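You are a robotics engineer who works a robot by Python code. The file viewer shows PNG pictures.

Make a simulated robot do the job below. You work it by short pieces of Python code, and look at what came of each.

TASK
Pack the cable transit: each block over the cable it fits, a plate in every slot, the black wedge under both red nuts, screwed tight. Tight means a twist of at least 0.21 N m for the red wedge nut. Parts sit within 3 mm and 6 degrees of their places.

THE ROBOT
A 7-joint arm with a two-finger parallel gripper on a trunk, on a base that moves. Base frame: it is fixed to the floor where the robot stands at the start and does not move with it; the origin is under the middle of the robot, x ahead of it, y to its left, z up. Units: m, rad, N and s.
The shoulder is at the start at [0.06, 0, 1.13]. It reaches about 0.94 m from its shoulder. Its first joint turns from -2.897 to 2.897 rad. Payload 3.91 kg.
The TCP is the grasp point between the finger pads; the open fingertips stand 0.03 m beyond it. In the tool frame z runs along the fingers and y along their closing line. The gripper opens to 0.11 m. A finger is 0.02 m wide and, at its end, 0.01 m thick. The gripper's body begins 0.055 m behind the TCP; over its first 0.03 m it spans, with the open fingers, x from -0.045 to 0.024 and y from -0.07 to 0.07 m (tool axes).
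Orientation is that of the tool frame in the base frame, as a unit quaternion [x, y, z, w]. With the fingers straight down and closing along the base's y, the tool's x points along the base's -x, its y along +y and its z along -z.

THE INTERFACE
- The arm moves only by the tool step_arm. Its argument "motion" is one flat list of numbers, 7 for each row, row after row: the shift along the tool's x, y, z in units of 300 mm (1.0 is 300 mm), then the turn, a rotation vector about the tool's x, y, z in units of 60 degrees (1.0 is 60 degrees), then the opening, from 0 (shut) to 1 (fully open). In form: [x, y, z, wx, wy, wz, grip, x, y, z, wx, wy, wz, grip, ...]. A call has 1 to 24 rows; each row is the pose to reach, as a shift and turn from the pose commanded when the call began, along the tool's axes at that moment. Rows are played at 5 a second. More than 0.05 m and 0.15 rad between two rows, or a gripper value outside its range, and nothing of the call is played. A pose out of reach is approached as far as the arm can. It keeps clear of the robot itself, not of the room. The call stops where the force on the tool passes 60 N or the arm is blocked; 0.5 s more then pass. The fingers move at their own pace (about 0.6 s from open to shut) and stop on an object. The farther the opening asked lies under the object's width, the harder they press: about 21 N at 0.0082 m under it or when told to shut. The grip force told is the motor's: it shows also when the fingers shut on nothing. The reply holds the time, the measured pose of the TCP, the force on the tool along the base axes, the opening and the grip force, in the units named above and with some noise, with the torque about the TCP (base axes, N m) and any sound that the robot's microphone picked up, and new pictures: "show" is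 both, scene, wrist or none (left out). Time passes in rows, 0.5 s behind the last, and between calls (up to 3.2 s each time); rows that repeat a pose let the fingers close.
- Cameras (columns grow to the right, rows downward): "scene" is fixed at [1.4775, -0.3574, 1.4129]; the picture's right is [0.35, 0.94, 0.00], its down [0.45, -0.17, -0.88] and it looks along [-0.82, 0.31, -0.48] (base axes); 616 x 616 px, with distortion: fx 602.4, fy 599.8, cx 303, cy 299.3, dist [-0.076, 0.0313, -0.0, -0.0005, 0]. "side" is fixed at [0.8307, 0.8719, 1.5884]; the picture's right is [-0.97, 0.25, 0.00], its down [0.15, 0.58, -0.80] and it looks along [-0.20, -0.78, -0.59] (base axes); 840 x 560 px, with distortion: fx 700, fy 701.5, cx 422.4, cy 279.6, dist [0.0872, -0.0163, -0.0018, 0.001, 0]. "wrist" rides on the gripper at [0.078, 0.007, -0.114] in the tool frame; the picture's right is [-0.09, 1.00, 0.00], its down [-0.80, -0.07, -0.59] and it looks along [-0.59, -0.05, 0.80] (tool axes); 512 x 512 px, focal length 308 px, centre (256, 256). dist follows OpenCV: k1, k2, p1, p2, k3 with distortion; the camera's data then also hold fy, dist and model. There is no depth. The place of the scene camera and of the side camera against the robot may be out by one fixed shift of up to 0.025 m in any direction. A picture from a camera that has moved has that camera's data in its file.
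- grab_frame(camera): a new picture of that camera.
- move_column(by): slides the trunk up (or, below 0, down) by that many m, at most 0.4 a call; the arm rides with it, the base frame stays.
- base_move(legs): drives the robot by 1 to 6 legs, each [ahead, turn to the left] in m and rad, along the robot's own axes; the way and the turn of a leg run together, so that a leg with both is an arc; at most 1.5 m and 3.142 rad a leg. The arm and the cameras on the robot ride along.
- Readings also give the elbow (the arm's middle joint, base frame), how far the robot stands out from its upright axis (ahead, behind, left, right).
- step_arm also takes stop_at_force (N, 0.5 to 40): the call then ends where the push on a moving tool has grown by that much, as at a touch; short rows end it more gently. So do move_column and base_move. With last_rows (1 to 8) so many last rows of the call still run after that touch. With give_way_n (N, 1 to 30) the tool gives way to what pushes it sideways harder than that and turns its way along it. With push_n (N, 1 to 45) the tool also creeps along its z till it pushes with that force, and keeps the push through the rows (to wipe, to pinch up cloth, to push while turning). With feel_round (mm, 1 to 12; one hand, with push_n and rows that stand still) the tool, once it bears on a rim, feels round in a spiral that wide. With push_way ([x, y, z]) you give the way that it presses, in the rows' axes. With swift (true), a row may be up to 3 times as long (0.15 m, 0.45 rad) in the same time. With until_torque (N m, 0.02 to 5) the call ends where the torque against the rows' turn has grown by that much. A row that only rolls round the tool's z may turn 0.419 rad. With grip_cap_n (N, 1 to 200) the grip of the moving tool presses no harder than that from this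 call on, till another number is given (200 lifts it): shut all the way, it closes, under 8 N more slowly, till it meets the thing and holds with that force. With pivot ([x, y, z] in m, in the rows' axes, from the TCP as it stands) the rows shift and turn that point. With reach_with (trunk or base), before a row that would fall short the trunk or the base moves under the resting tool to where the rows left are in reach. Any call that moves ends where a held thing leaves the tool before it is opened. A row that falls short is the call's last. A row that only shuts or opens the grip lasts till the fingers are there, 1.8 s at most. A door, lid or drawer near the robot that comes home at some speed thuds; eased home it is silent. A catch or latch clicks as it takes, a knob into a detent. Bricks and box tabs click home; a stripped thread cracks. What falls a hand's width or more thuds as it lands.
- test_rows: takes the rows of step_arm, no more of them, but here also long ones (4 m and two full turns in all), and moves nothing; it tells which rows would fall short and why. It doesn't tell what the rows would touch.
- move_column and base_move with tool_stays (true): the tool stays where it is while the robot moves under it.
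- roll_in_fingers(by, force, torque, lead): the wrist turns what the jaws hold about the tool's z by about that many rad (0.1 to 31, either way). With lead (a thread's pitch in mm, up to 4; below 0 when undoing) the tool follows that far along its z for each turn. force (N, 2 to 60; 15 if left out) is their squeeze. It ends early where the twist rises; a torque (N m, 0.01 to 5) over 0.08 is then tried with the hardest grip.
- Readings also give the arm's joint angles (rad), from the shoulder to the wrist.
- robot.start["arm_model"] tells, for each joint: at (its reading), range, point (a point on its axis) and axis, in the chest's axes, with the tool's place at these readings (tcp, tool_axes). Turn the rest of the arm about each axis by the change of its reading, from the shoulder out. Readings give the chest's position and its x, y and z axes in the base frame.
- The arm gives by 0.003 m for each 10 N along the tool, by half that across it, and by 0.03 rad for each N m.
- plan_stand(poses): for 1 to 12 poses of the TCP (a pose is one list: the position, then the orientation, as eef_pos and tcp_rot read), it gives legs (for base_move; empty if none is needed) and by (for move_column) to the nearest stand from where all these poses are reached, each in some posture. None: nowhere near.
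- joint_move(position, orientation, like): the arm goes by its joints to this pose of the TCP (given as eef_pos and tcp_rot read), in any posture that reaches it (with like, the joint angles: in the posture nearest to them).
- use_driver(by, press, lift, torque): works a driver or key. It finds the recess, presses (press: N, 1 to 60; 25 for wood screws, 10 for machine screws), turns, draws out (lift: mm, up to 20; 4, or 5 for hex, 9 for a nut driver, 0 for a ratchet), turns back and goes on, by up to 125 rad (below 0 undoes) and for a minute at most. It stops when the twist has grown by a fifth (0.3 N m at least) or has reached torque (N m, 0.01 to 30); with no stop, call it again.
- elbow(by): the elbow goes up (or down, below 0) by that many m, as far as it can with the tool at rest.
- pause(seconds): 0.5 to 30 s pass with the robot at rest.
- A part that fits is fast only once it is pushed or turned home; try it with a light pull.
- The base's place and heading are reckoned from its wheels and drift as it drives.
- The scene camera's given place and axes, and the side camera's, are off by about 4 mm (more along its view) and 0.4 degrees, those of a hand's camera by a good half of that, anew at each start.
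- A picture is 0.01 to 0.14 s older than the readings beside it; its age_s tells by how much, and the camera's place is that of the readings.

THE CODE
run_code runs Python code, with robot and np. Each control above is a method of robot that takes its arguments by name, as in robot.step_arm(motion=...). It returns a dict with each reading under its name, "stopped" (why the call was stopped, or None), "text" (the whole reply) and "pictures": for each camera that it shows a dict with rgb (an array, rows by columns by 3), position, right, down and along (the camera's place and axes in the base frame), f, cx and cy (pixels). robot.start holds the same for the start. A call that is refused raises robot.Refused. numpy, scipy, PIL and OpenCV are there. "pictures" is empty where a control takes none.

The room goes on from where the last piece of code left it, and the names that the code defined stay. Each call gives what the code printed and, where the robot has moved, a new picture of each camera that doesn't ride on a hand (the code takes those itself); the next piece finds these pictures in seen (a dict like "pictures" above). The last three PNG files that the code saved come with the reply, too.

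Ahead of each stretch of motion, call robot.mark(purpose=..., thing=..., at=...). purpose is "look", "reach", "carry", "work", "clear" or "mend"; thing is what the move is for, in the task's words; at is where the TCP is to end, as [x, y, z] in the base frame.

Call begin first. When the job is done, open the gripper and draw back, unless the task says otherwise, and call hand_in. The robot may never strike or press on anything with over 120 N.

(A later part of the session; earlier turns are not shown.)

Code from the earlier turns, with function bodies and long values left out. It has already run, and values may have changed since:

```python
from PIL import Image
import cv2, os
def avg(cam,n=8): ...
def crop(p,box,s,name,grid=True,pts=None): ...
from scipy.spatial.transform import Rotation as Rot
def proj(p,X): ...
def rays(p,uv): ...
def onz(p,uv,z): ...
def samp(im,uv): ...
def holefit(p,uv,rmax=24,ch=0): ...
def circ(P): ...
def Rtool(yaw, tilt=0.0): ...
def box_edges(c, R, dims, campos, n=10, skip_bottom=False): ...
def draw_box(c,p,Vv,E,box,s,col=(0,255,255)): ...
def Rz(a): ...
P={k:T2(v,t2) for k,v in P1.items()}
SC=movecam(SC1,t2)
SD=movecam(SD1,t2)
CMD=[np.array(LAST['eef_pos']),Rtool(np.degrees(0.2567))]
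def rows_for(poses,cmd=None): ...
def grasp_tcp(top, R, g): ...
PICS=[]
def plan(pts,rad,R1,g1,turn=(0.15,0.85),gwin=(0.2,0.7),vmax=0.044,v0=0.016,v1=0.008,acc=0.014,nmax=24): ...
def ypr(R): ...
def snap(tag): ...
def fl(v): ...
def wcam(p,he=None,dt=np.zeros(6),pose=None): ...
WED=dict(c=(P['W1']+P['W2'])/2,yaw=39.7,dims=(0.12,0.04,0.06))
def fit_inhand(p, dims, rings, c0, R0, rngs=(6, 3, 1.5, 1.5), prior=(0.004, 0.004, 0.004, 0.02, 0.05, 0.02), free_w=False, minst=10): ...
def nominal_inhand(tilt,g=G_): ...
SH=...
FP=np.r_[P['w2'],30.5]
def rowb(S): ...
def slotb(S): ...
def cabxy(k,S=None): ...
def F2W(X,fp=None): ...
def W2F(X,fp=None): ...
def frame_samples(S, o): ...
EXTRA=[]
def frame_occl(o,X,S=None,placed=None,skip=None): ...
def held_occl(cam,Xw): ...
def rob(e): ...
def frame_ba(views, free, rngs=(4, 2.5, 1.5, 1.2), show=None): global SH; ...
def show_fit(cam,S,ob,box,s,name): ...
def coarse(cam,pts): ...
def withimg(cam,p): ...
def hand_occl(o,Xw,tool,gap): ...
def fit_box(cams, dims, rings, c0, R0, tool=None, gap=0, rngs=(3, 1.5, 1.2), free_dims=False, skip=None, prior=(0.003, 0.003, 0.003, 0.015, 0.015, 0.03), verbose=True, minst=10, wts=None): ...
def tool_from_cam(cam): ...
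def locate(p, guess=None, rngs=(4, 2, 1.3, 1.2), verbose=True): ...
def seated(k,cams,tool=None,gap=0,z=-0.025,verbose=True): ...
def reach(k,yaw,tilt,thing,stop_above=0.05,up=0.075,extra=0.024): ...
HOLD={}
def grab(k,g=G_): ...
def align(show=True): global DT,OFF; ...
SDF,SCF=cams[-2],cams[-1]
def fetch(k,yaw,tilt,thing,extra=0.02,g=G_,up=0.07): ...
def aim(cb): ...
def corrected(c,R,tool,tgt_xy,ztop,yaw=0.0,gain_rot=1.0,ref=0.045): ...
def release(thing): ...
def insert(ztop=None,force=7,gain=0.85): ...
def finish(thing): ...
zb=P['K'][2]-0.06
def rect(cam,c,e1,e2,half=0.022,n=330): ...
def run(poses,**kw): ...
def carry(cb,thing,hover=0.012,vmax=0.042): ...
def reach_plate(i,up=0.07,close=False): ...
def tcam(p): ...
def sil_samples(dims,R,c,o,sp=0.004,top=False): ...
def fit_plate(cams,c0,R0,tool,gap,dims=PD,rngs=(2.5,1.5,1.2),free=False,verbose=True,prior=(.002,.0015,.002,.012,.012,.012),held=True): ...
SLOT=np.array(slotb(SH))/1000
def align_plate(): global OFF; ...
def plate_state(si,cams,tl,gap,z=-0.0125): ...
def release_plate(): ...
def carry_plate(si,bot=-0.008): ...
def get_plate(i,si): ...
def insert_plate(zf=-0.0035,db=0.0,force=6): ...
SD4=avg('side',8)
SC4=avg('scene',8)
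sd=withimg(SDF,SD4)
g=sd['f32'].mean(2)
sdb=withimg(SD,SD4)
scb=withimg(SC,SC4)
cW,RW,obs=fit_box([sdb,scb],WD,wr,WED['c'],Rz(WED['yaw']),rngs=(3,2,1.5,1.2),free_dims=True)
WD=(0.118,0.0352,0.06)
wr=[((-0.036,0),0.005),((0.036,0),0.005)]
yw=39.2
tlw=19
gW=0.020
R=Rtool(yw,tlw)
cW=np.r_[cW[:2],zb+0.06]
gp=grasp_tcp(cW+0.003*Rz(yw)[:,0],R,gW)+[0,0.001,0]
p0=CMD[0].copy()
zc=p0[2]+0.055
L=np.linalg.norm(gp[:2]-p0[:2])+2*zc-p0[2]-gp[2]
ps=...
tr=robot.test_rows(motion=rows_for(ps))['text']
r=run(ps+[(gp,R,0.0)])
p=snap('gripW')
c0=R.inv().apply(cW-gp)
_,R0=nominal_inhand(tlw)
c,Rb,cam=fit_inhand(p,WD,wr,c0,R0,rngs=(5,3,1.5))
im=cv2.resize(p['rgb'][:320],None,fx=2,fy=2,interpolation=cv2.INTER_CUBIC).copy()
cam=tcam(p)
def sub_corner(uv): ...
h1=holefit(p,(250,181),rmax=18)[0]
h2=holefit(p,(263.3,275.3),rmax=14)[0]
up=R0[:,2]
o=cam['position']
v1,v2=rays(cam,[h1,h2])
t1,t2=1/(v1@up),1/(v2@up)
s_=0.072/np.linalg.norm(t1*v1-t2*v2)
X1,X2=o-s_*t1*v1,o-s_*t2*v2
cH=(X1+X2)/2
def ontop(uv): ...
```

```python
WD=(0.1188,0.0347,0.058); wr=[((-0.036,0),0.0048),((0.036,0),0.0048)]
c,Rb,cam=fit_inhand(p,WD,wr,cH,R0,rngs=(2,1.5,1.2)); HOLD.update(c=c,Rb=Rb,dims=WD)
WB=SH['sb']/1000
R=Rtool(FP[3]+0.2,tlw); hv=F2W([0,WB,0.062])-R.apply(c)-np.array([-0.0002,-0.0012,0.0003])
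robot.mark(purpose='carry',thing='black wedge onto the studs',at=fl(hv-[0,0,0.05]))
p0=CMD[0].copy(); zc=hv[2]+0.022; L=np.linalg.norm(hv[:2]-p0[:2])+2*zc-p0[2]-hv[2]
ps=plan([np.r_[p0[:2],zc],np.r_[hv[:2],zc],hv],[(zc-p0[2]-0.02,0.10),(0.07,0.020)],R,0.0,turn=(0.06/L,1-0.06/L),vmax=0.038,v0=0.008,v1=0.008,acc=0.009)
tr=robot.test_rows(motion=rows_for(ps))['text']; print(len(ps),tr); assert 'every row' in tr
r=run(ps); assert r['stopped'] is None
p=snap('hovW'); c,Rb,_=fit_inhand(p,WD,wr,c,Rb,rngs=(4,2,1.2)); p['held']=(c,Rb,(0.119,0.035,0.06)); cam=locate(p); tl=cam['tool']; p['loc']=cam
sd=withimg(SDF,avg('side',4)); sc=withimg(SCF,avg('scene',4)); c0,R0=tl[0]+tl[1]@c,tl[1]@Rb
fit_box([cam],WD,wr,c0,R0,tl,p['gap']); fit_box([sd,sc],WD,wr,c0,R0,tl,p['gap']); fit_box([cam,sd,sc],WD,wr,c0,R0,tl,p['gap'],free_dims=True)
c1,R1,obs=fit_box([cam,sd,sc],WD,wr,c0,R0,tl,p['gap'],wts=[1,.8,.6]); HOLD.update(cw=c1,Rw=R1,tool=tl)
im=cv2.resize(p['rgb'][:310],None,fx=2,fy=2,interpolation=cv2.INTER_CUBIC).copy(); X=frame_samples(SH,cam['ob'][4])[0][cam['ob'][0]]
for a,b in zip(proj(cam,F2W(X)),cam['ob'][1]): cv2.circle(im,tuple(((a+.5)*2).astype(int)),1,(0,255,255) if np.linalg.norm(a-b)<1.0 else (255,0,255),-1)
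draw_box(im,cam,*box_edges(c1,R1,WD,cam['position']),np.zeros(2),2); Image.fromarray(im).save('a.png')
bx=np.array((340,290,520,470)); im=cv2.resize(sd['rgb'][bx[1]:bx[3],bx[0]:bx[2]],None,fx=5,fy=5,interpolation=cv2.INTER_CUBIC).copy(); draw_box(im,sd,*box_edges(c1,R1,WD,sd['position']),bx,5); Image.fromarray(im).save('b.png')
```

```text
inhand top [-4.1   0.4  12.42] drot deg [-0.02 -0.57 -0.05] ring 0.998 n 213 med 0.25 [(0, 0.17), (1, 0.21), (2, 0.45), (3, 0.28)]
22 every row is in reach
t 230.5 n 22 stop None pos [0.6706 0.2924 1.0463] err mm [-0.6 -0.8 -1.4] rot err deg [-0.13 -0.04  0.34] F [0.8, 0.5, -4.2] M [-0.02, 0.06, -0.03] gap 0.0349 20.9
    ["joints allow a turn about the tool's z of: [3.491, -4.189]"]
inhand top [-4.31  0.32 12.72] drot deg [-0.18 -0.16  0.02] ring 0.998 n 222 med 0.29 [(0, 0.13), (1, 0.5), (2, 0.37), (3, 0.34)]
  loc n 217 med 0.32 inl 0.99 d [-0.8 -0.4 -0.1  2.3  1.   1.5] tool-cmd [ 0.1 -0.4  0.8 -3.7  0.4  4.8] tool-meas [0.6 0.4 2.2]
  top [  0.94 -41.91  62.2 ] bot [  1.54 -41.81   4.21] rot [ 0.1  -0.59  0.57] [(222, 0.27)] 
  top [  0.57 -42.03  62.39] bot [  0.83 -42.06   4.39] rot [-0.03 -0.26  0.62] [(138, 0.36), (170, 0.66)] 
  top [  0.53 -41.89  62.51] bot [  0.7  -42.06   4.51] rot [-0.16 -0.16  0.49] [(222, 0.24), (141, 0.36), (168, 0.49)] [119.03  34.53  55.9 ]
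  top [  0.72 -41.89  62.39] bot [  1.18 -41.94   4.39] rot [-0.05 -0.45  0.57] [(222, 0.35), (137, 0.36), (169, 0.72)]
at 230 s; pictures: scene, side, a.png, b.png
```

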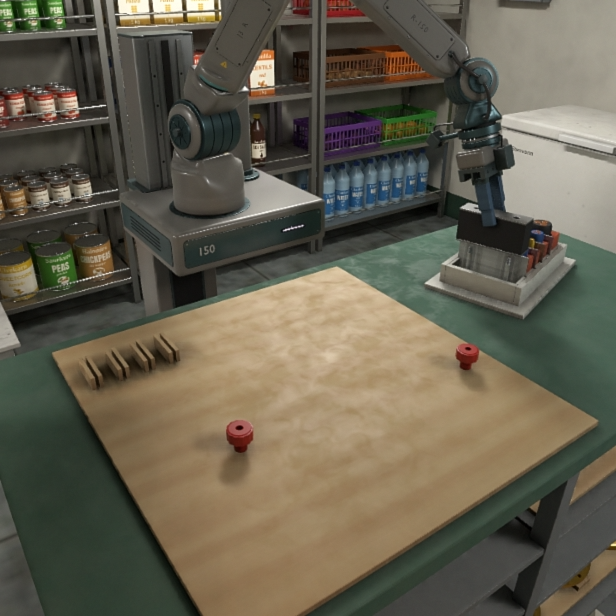

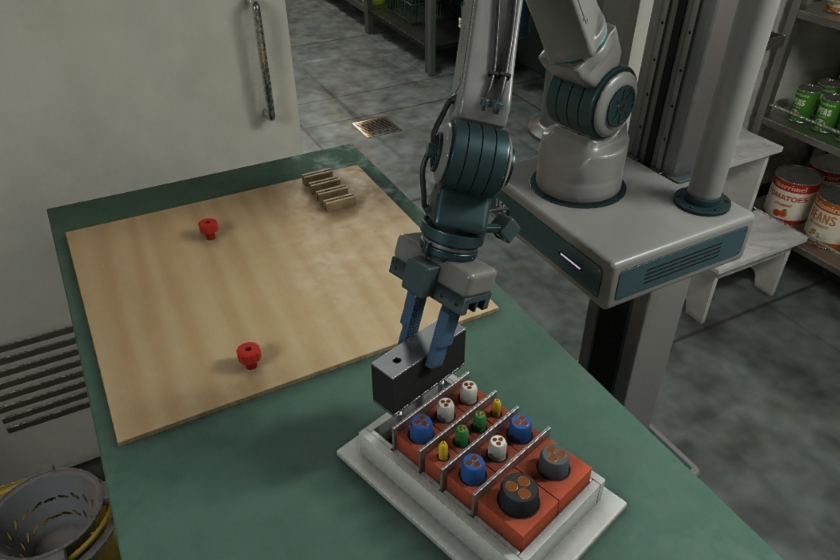

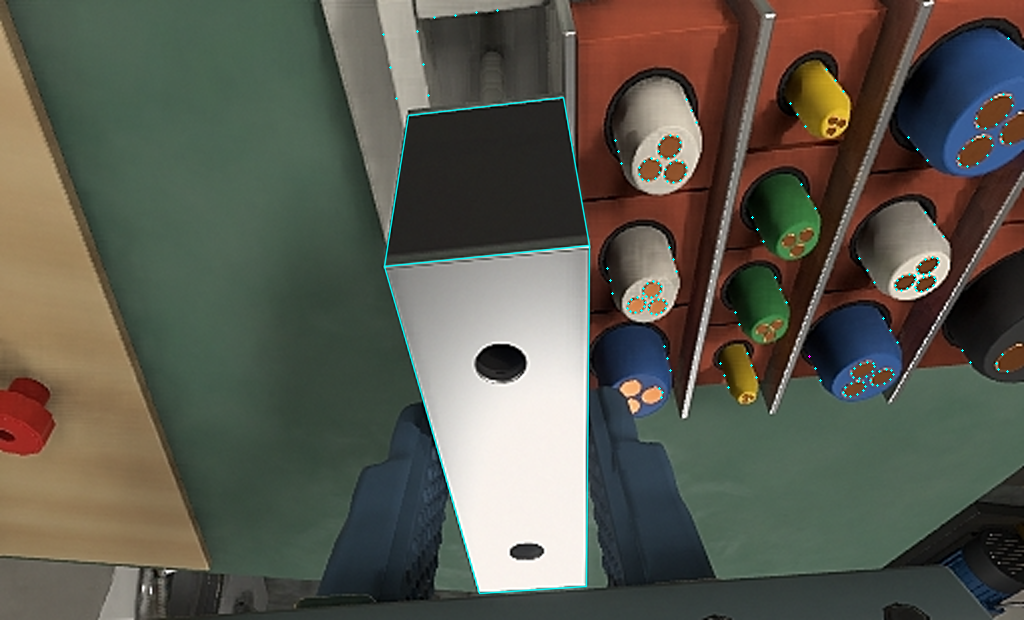

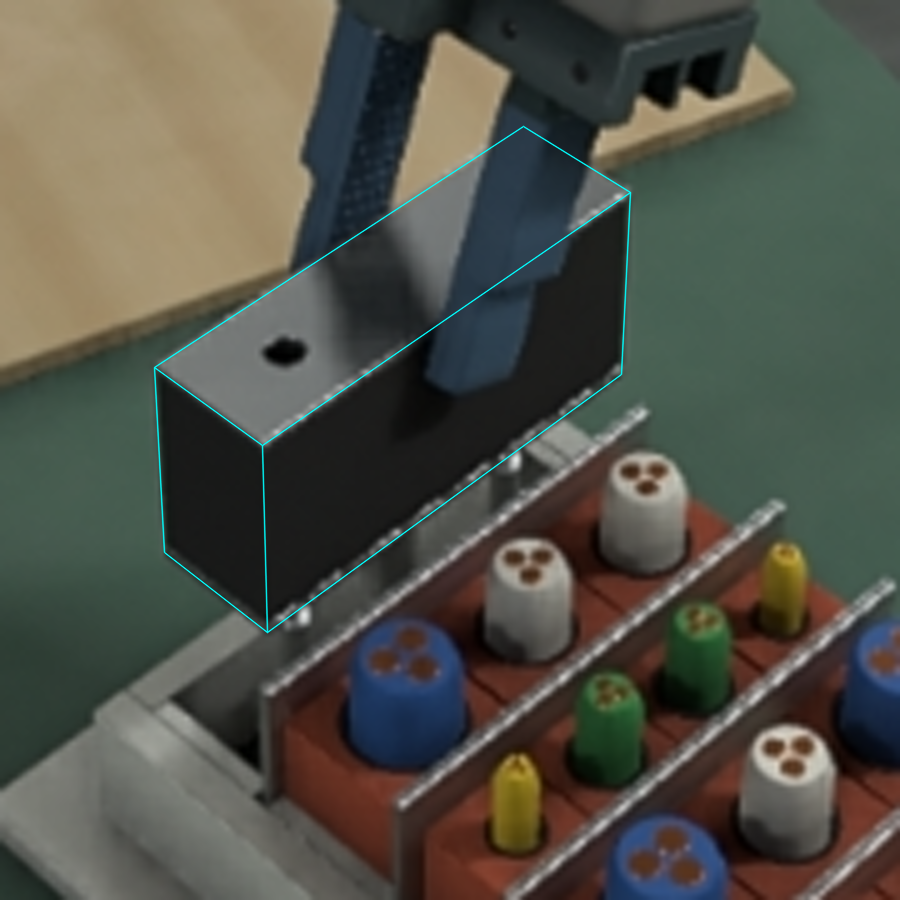

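```python
c1,R1,obs=fit_box([cam,sd,sc],WD,wr,c0,R0,tl,p['gap'],free_dims=True)
TYP=np.array([0.0001,-0.0009,0.0]); xy=np.array([0,WB])
depth=np.max(W2F(c1)[2]-W2F(tl[0]+np.array([[.01,0,.03],[-.01,0,.03]])@tl[1].T)[:,2]); z0=W2F(c1)[2]; ztop=-0.0105+depth
pa,Ra=corrected(c1,R1,tl,xy,z0-0.003,gain_rot=0.65,ref=0.05); pb,_=corrected(c1,R1,tl,xy,ztop,gain_rot=0.65,ref=0.05)
d=0.7*((tl[0]-CMD[0])-TYP)*[1,1,0]; pa=pa+d; pb=pb+d; print(((pa-CMD[0])@Rz(FP[3])*1000).round(2),depth,ztop)
r=run([(pa,Ra,0.0)]+[(pa+(pb-pa)*s,Ra,0.0) for s in np.linspace(0,1,7)[1:]],stop_at_force=6)
p=snap('inW'); crop(p,(100,0,420,310),3,'a.png'); crop(avg('side',2),(340,320,520,500),5,'b.png'); crop(avg('scene',2),(430,190,560,310),7,'c.png')
```

```text
top [  0.53 -41.89  62.51] bot [  0.7  -42.06   4.51] rot [-0.16 -0.16  0.49] [(222, 0.24), (141, 0.36), (168, 0.49)] [119.03  34.53  55.9 ]
[-0.41 -0.11 -2.99] 0.021244546326608667 0.010744546326608666
t 232.4 n 7 stop stopped in row 5: the force on the tool changed by as much as was asked; the commanded pose now lies on the row's line, as far along as the tool got pos [0.671  0.2916 1.0231] err mm [ 0.1 -1.3 27.2] rot err deg [-0.38  0.03  0.14] F [0.7, -1.1, -4.6] M [-0.02, 0.01, 0.01] gap 0.0349 20.7
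    ["joints allow a turn about the tool's z of: [3.491, -4.189]", "stopped in row 5: the force on the tool changed by as much as was asked; the commanded pose now lies on the row's line, as far along as the tool got"]
at 232 s; pictures: scene, side, a.png, b.png, c.png
```

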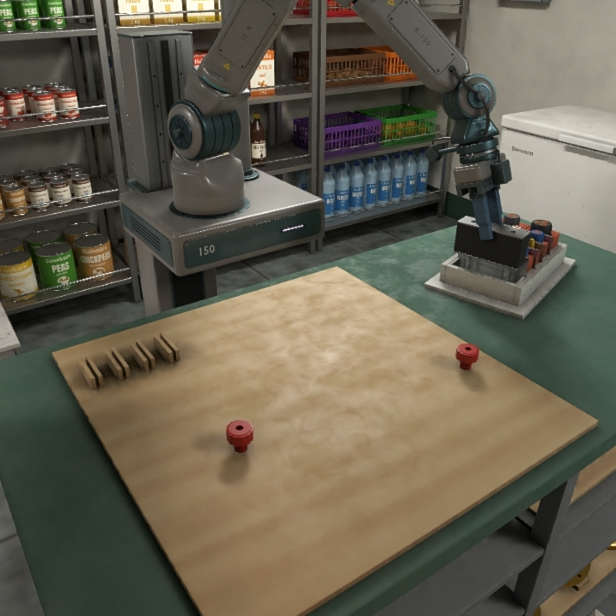

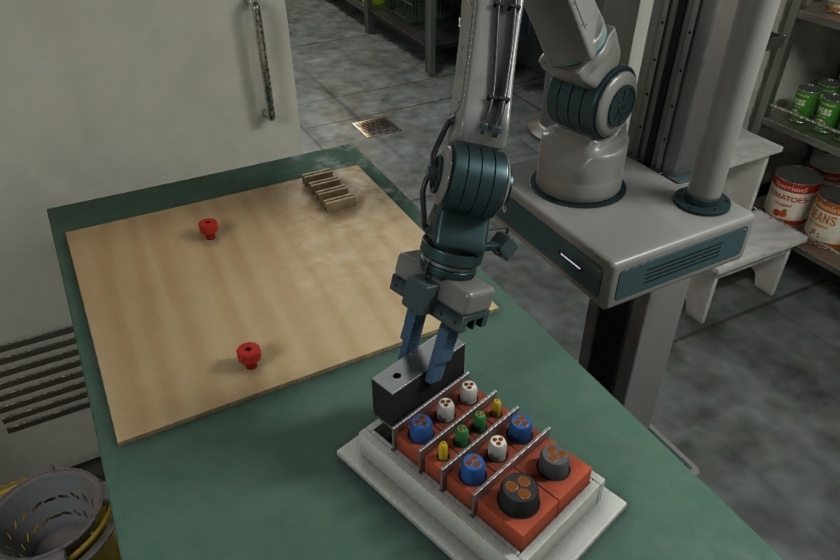

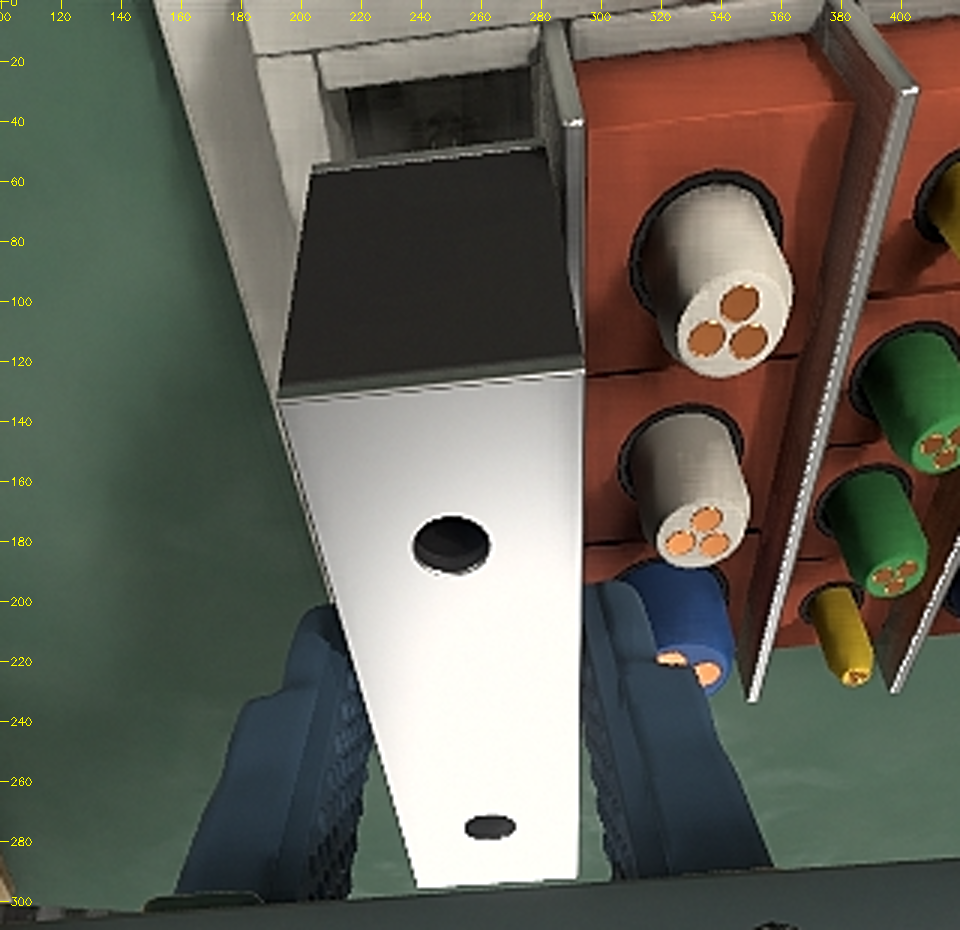

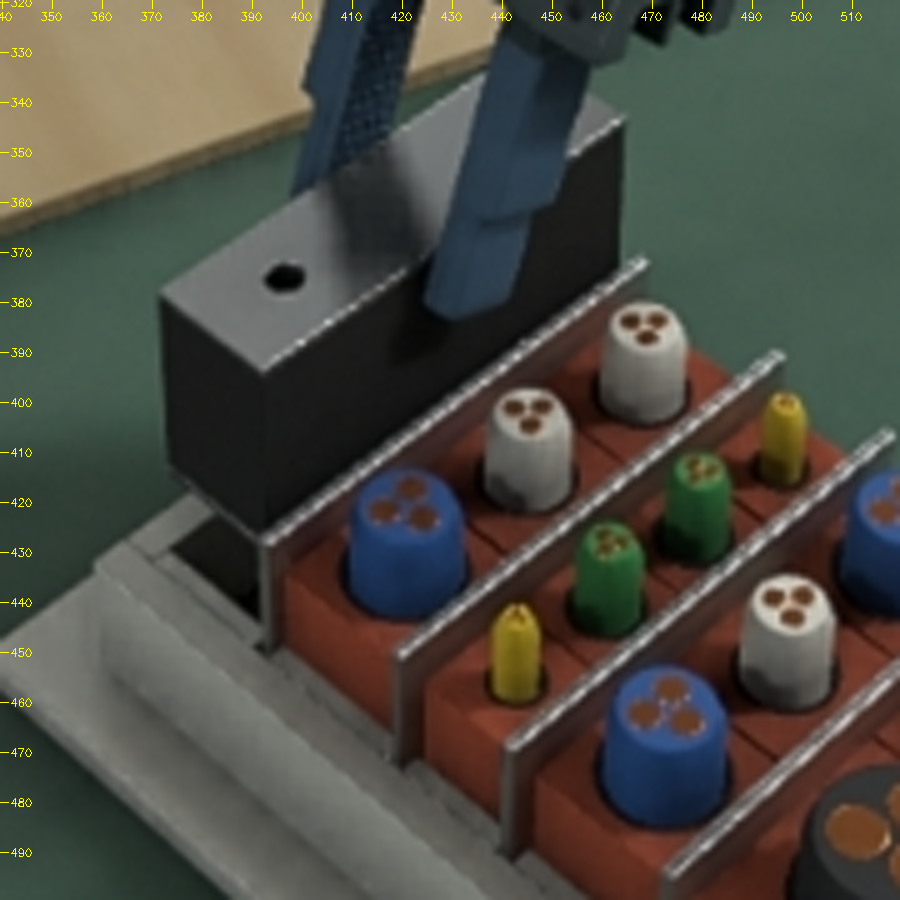

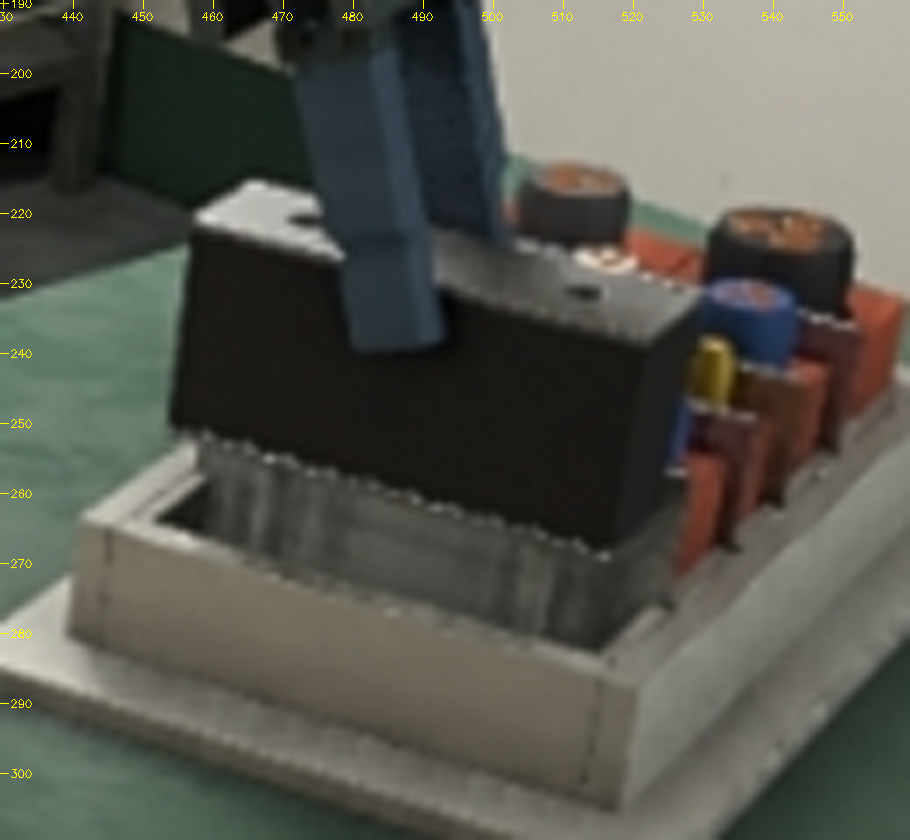

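```python
CMD[0]=np.r_[pa[:2],1.0233]; CMD[1]=Ra; p['cmd']=(CMD[0].copy(),CMD[1])
c,Rb,_=fit_inhand(p,WD,wr,c,Rb,rngs=(3,2,1.2)); p['held']=(c,Rb,(0.119,0.035,0.06)); cam=locate(p); tl=cam['tool']
sd=withimg(SDF,avg('side',4)); sc=withimg(SCF,avg('scene',4)); c0,R0=tl[0]+tl[1]@c,tl[1]@Rb
fit_box([cam],WD,wr,c0,R0,tl,p['gap']); c1,R1,obs=fit_box([cam,sd,sc],WD,wr,c0,R0,tl,p['gap'],free_dims=True)
print(W2F(c1)[2]-ztop)
```

```text
inhand top [-4.36  0.32 12.71] drot deg [0.07 0.13 0.03] ring 0.999 n 219 med 0.35 [(0, 0.16), (1, 0.54), (2, 0.28), (3, 0.35)]
  loc n 181 med 0.33 inl 0.96 d [-1.6 -1.9 -0.5  1.4  0.2  1.4] tool-cmd [ 0.5 -1.4  0.3 -6.4  0.3  1.8] tool-meas [ 0.3 -0.2  0.5]
  top [  0.38 -43.2   37.38] bot [  0.66 -43.49 -20.62] rot [-0.29 -0.28  0.03] [(220, 0.34)] 
  top [ -0.09 -43.19  37.77] bot [ -0.2  -43.28 -20.23] rot [-0.09  0.11 -0.  ] [(220, 0.26), (108, 0.22), (174, 0.44)] [118.91  34.56  56.22]
0.027025143599295247
at 232 s; pictures: none, as the robot has not moved
```

```python
p0=CMD[0].copy(); sh_=Rz(FP[3])@[0,0.0006,0]; Rk=CMD[1]
r=run([(p0+sh_-[0,0,z],Rk,0.0) for z in(0.004,0.010,0.016,0.022,0.027)],stop_at_force=7)
p=snap('inW2'); crop(p,(100,0,420,310),3,'a.png'); crop(avg('scene',2),(430,190,560,310),7,'c.png')
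```

```text
t 233.9 n 5 stop None pos [0.6708 0.2918 0.9937] err mm [ 0.3 -1.6 -2.6] rot err deg [-0.38  0.03  0.14] F [-0.3, 0.6, -2.9] M [-0.01, 0.02, -0.03] gap 0.0349 20.5
    ["joints allow a turn about the tool's z of: [3.665, -4.189]"]
at 234 s; pictures: scene, side, a.png, c.png
```

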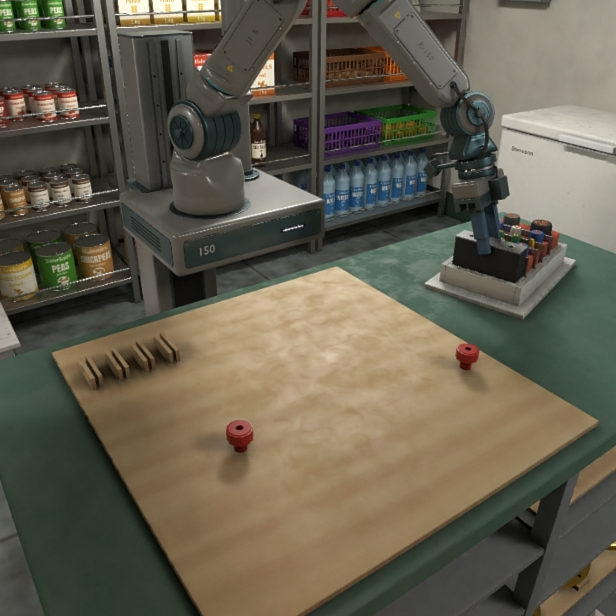

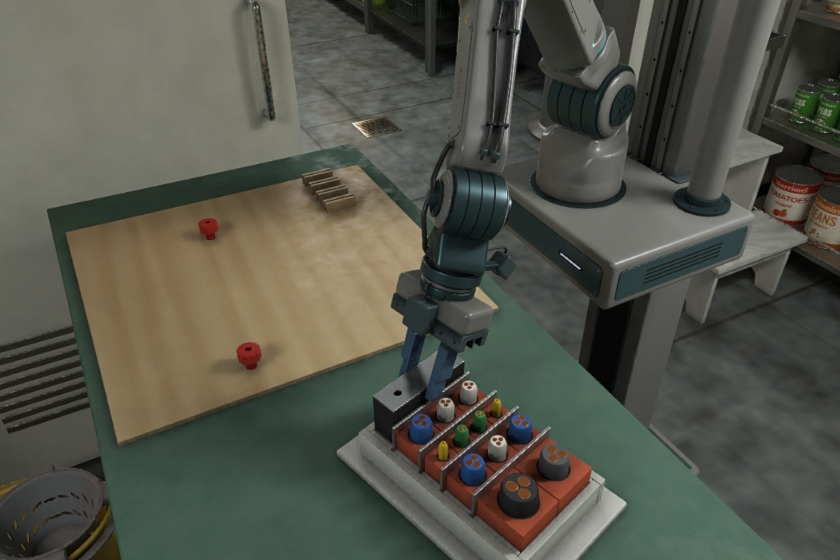

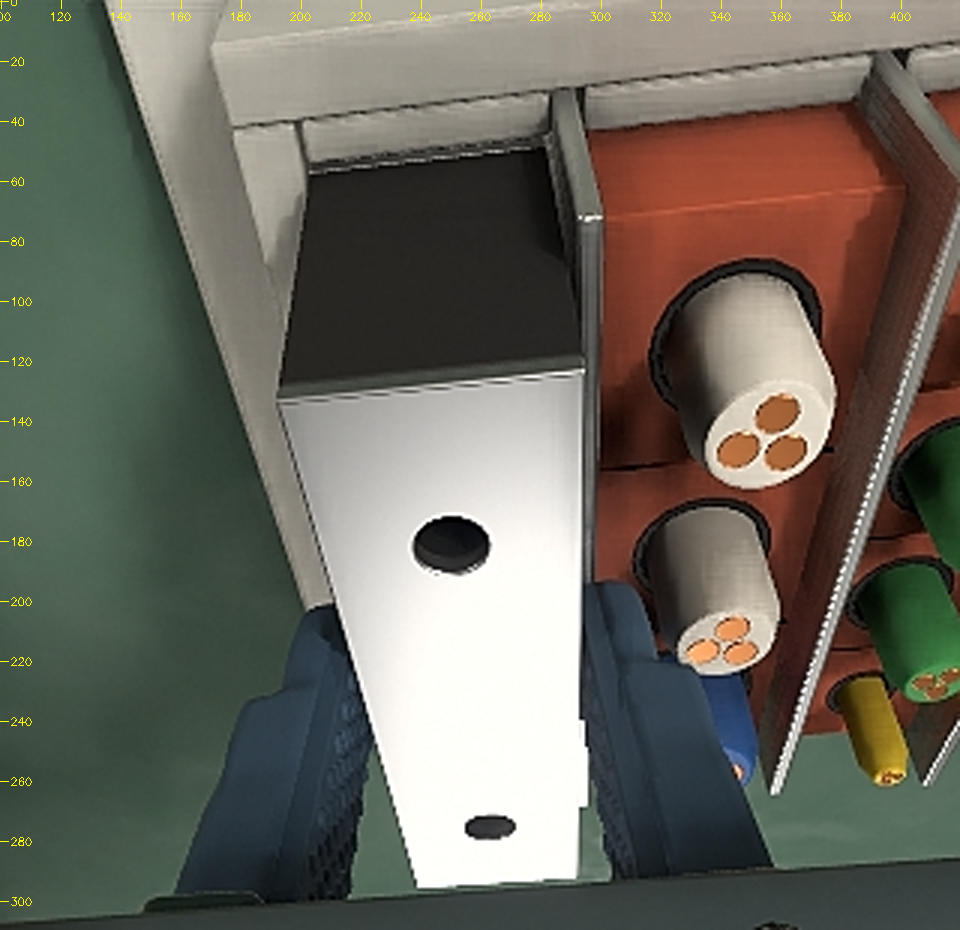

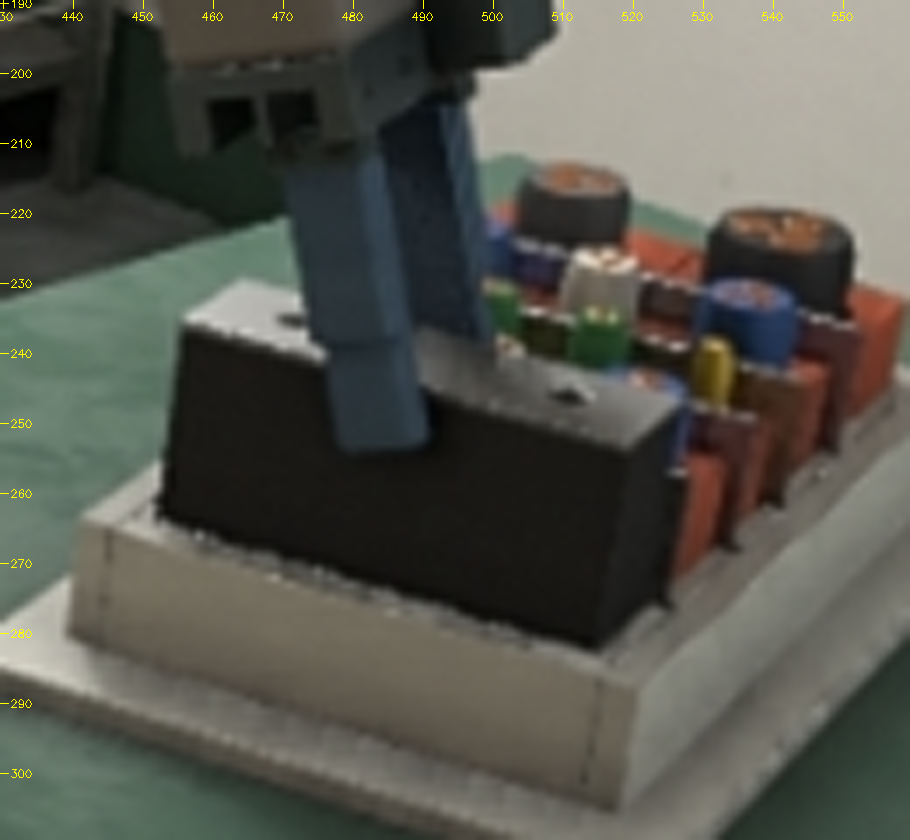

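```python
robot.mark(purpose='clear',thing='black wedge on the studs',at=fl(CMD[0]+[0,0,0.05]))
r=run([(CMD[0],CMD[1],0.0382/0.11)]); p=snap('relW')
wbox=(np.array([0,WB,-0.0224]),np.eye(3),np.array([-.0605,-.0185,-.06]),np.array([.0605,.0185,.001]))
EXTRA.append(wbox); cam=locate(p); EXTRA.pop(); sd=withimg(SDF,avg('side',4)); sc=withimg(SCF,avg('scene',4))
c1,R1,obs=fit_box([cam,sd,sc],WD,[],F2W([0,WB,-0.0224]),Rz(FP[3]),cam['tool'],p['gap'],prior=(.001,.001,.004,.005,.005,.01)); EXTRA.append(wbox)
crop(p,(100,0,420,310),3,'a.png'); crop(sd,(340,340,520,500),5,'b.png'); crop(sc,(430,190,560,310),7,'c.png')
```

```text
t 234.9 n 1 stop None pos [0.6704 0.2931 0.9939] err mm [-0.1 -0.3 -2.4] rot err deg [-0.35 -0.08  0.13] F [-0.1, -0.3, -0.1] M [-0.04, -0.01, 0.0] gap 0.0375 0.1
    ['mean force: [0.07, -0.19, -0.88]', "joints allow a turn about the tool's z of: [3.665, -4.189]"]
  loc n 164 med 0.31 inl 0.93 d [-1.5 -1.6 -0.5  2.1  1.5  1. ] tool-cmd [-0.  -1.7  0.8 -5.8 -0.5  2. ] tool-meas [ 0.1 -1.4  3.2]
  top [  0.33 -42.78 -23.06] bot [  0.54 -42.62 -81.06] rot [ 0.15 -0.22  0.03] [(136, 0.32), (36, 0.67), (68, 0.43)]
at 235 s; pictures: scene, side, a.png, b.png, c.png
```

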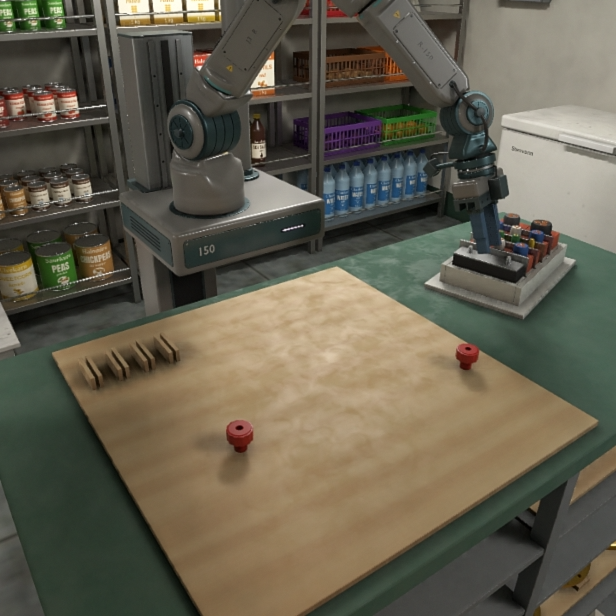

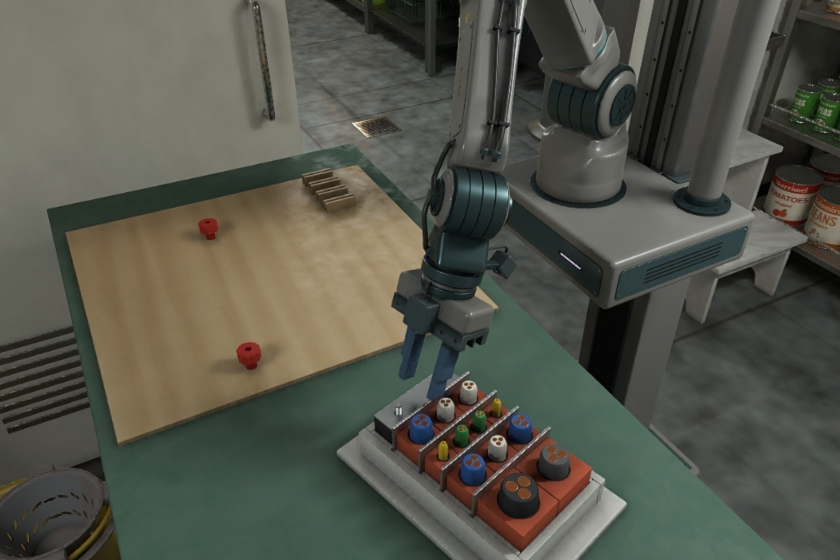

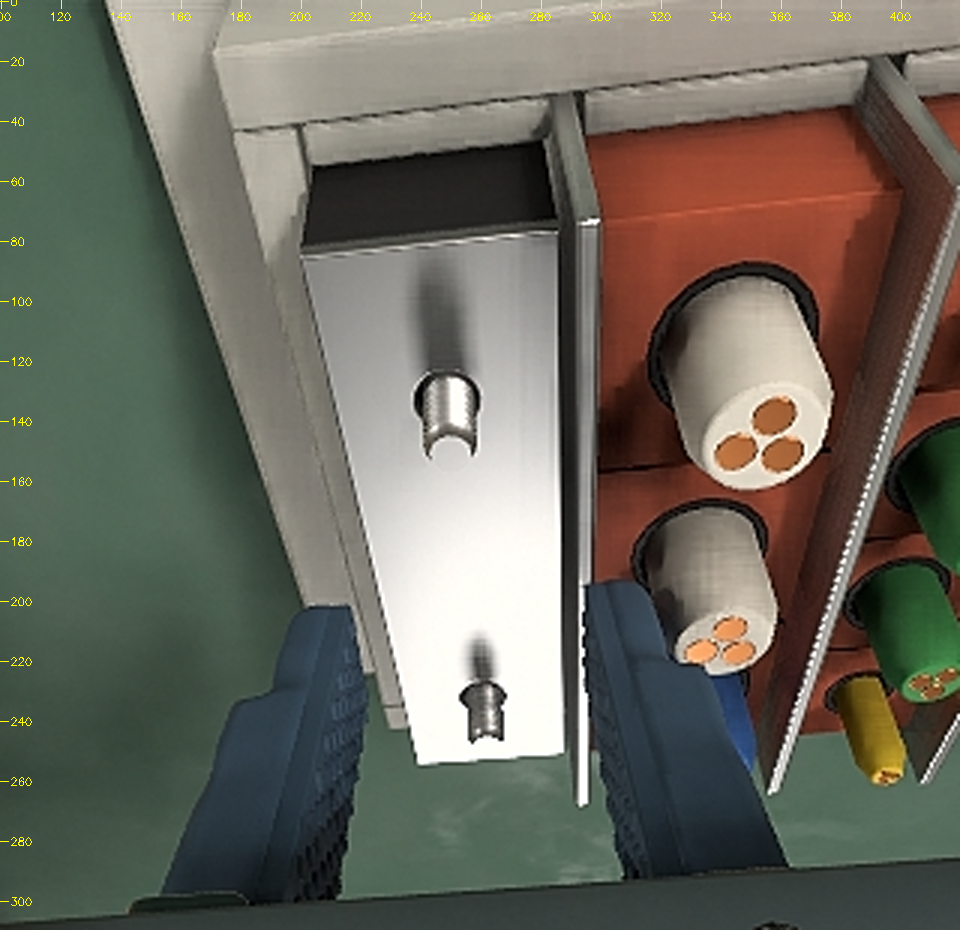

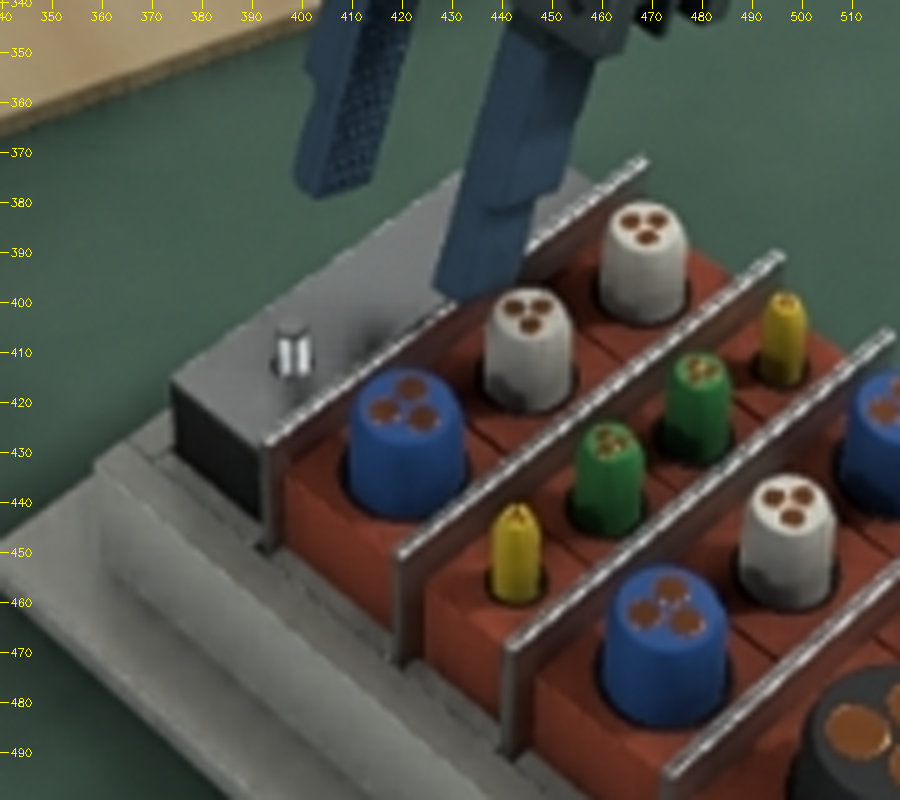

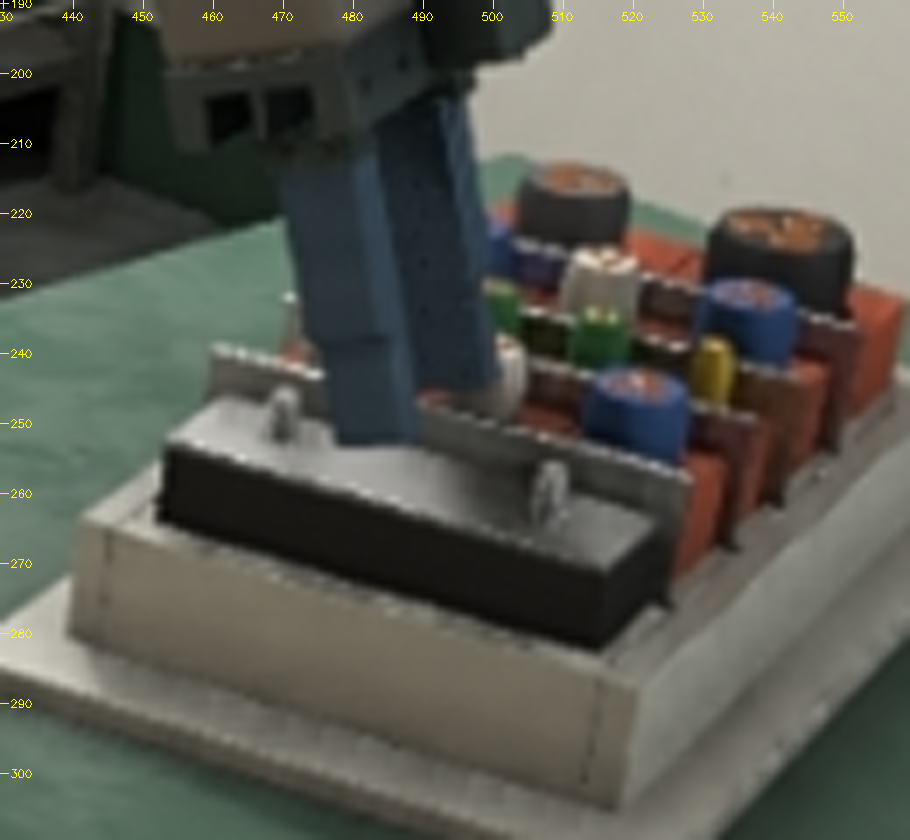

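```python
pk=[q for q in PICS if q['tag']=='gripK'][0]; ck=wcam(pk); sdb=withimg(SD,SD4); scb=withimg(SC,SC4)
print(P['N1'],P['N2'],zb,onz(ck,(390.3,167.3),P['N2'][2]))
def ring(c,r,n=72): t=np.linspace(0,2*np.pi,n); return np.asarray(c)+np.c_[r*np.cos(t),r*np.sin(t),0*t]
NUT=[(0,0.004),(0,0.013),(-0.0015,0.0152),(-0.017,0.0152),(-0.032,0.0075)]
def nutview(cam,c,half,s,model=NUT):
    q=proj(cam,c-[0,0,0.012])[0].astype(int); bx=np.array([q[0]-half,q[1]-half,q[0]+half,q[1]+half]); im=cv2.resize(cam['rgb'][bx[1]:bx[3],bx[0]:bx[2]],None,fx=s,fy=s,interpolation=cv2.INTER_CUBIC).copy()
    for dz,r_ in model:
        for a in proj(cam,ring(c+[0,0,dz],r_,48)): cv2.circle(im,tuple(((a-bx[:2]+.5)*s).astype(int)),1,(0,255,255),-1)
    return im
Image.fromarray(np.concatenate([np.concatenate([nutview(scb,P[k],24,12),nutview(sdb,P[k],24,12)],1) for k in('N1','N2')],0)).save('a.png')
Image.fromarray(nutview(ck,onz(ck,(390.3,167.3),P['N2'][2])[0],48,10)).save('b.png')
bx=np.array((225,110,285,260)); im=cv2.resize(cam['rgb'][bx[1]:bx[3],bx[0]:bx[2]],None,fx=8,fy=8,interpolation=cv2.INTER_CUBIC).copy()
for sg in(1,-1):
    for z_,r_ in((-0.0104,0.003),(-0.0224,0.004)):
        for a in proj(cam,F2W(ring([sg*0.036,WB,z_],r_,24))): cv2.circle(im,tuple(((a-bx[:2]+.5)*8).astype(int)),1,(255,0,255),-1)
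Image.fromarray(im).save('c.png')
```

```text
[ 0.9293 -0.2247  0.9243] [0.8781 0.1233 0.924 ] 0.8915988554748804 [[0.8771 0.1234 0.924 ]]
at 235 s; pictures: a.png, b.png, c.png
```

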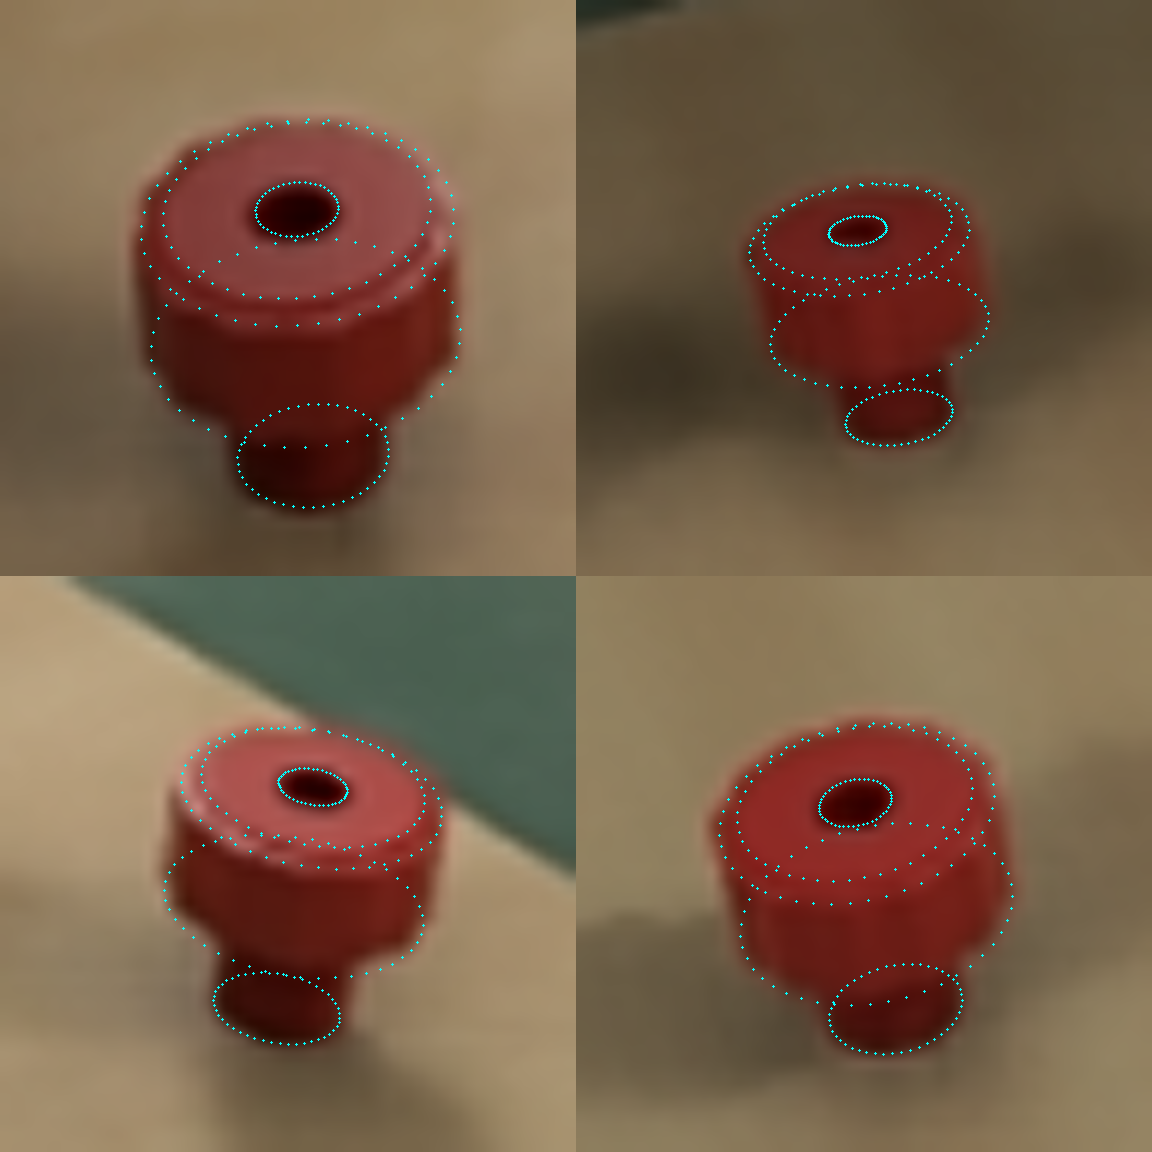

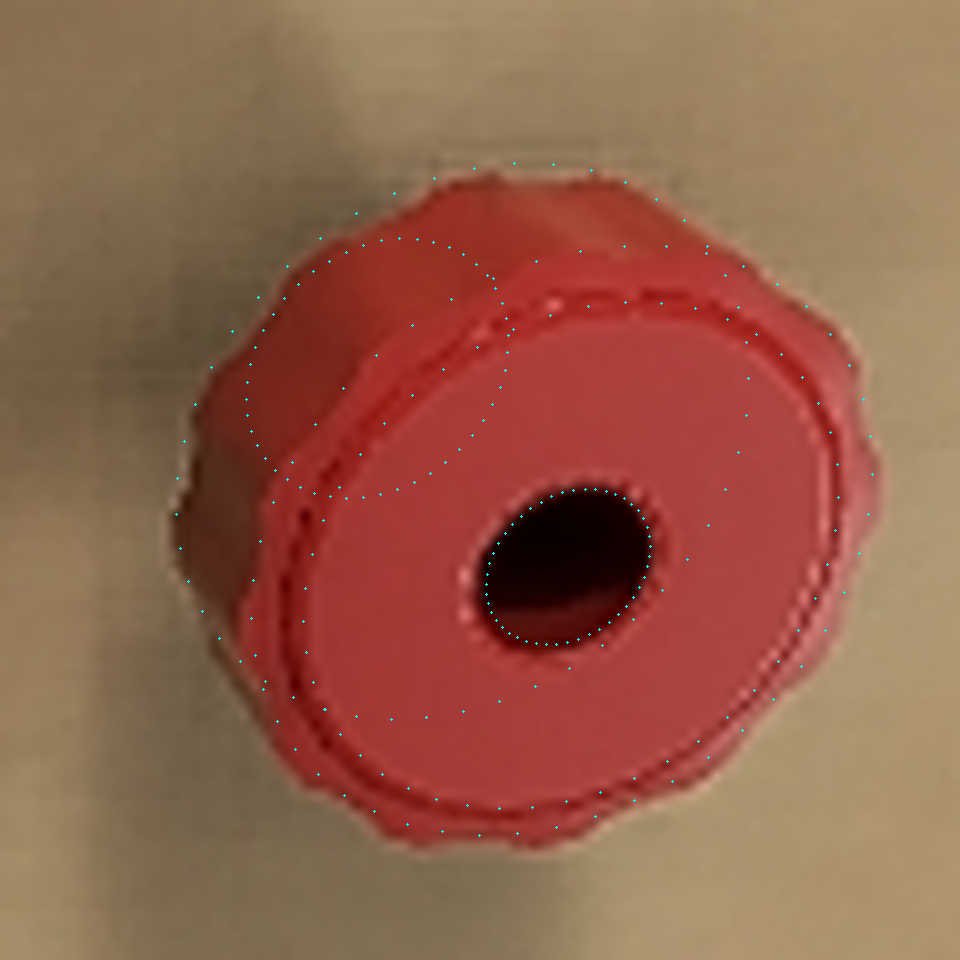

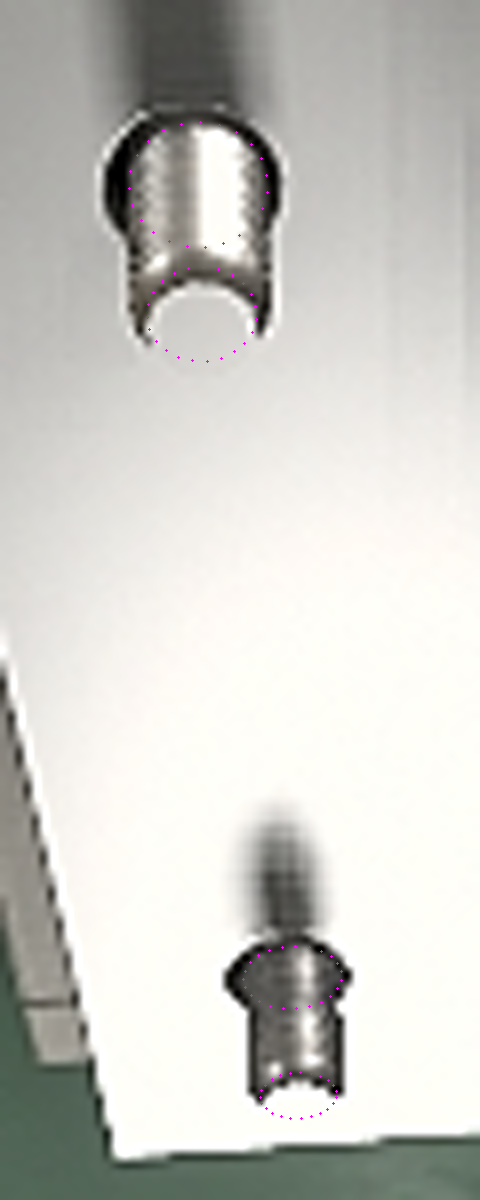

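```python
NH=0.0325; GN=0.017; YN=FP[3]-45
def nut_in_tool(p,zt,guess):
    cam=tcam(p); uv=proj(cam,np.r_[guess,zt])[0]
    im=p['rgb'].astype(float)[...,0]; w=14; x0,y0=int(uv[0])-w,int(uv[1])-w; sub=cv2.GaussianBlur(im,(0,0),2.5)[y0:y0+2*w,x0:x0+2*w]; j=np.unravel_index(sub.argmin(),sub.shape)
    c,pts,e=holefit(p,(x0+j[1],y0+j[0]),rmax=16); X=onz(cam,pts,zt); cc,rr=circ(X); return cc,rr,c
def reach_nut(k,up=0.055):
    R=Rtool(YN); top=np.r_[P[k][:2],zb+NH]; gp=grasp_tcp(top,R,GN); pre=gp+[0,0,0.028]; p0=CMD[0].copy(); zc=p0[2]+up
    robot.mark(purpose='reach',thing='red wedge nut',at=fl(gp))
    L=np.linalg.norm(gp[:2]-p0[:2])+2*zc-p0[2]-pre[2]
    ps=plan([np.r_[p0[:2],zc],np.r_[gp[:2],zc],pre],[(up-0.028,0.07),(0.08,zc-pre[2]-0.02)],R,0.046/0.11,turn=(0.04/L,1-0.04/L),gwin=(0.06/L,1),vmax=0.049,v0=0.016,v1=0.006,acc=0.013)
    tr=robot.test_rows(motion=rows_for(ps))['text']; assert 'every row' in tr,tr
    r=run(ps); p=snap('preN'); zt=0.03-GN+0.028+0.001
    cc,rr,c=nut_in_tool(p,zt,[0,0]); print('nut in tool',cc*1000,'r',rr*1000,c); crop(p,(160,100,350,290),5,'a.png',pts=[c])
    return gp,R,cc
gp,R,cc=reach_nut('N2')
```

```text
t 237.9 n 13 stop None pos [0.8789 0.121  0.9641] err mm [ 0.8 -2.3 -1. ] rot err deg [-0.1   0.13  0.25] F [0.1, 0.6, -0.4] M [0.0, -0.02, 0.0] gap 0.0459 0.1
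    ["joints allow a turn about the tool's z of: [2.793, -4.189]"]
nut in tool [2.1058 2.7449] r 3.5304627289632595 [260.6693 198.4518]
at 238 s; pictures: scene, side, a.png
```

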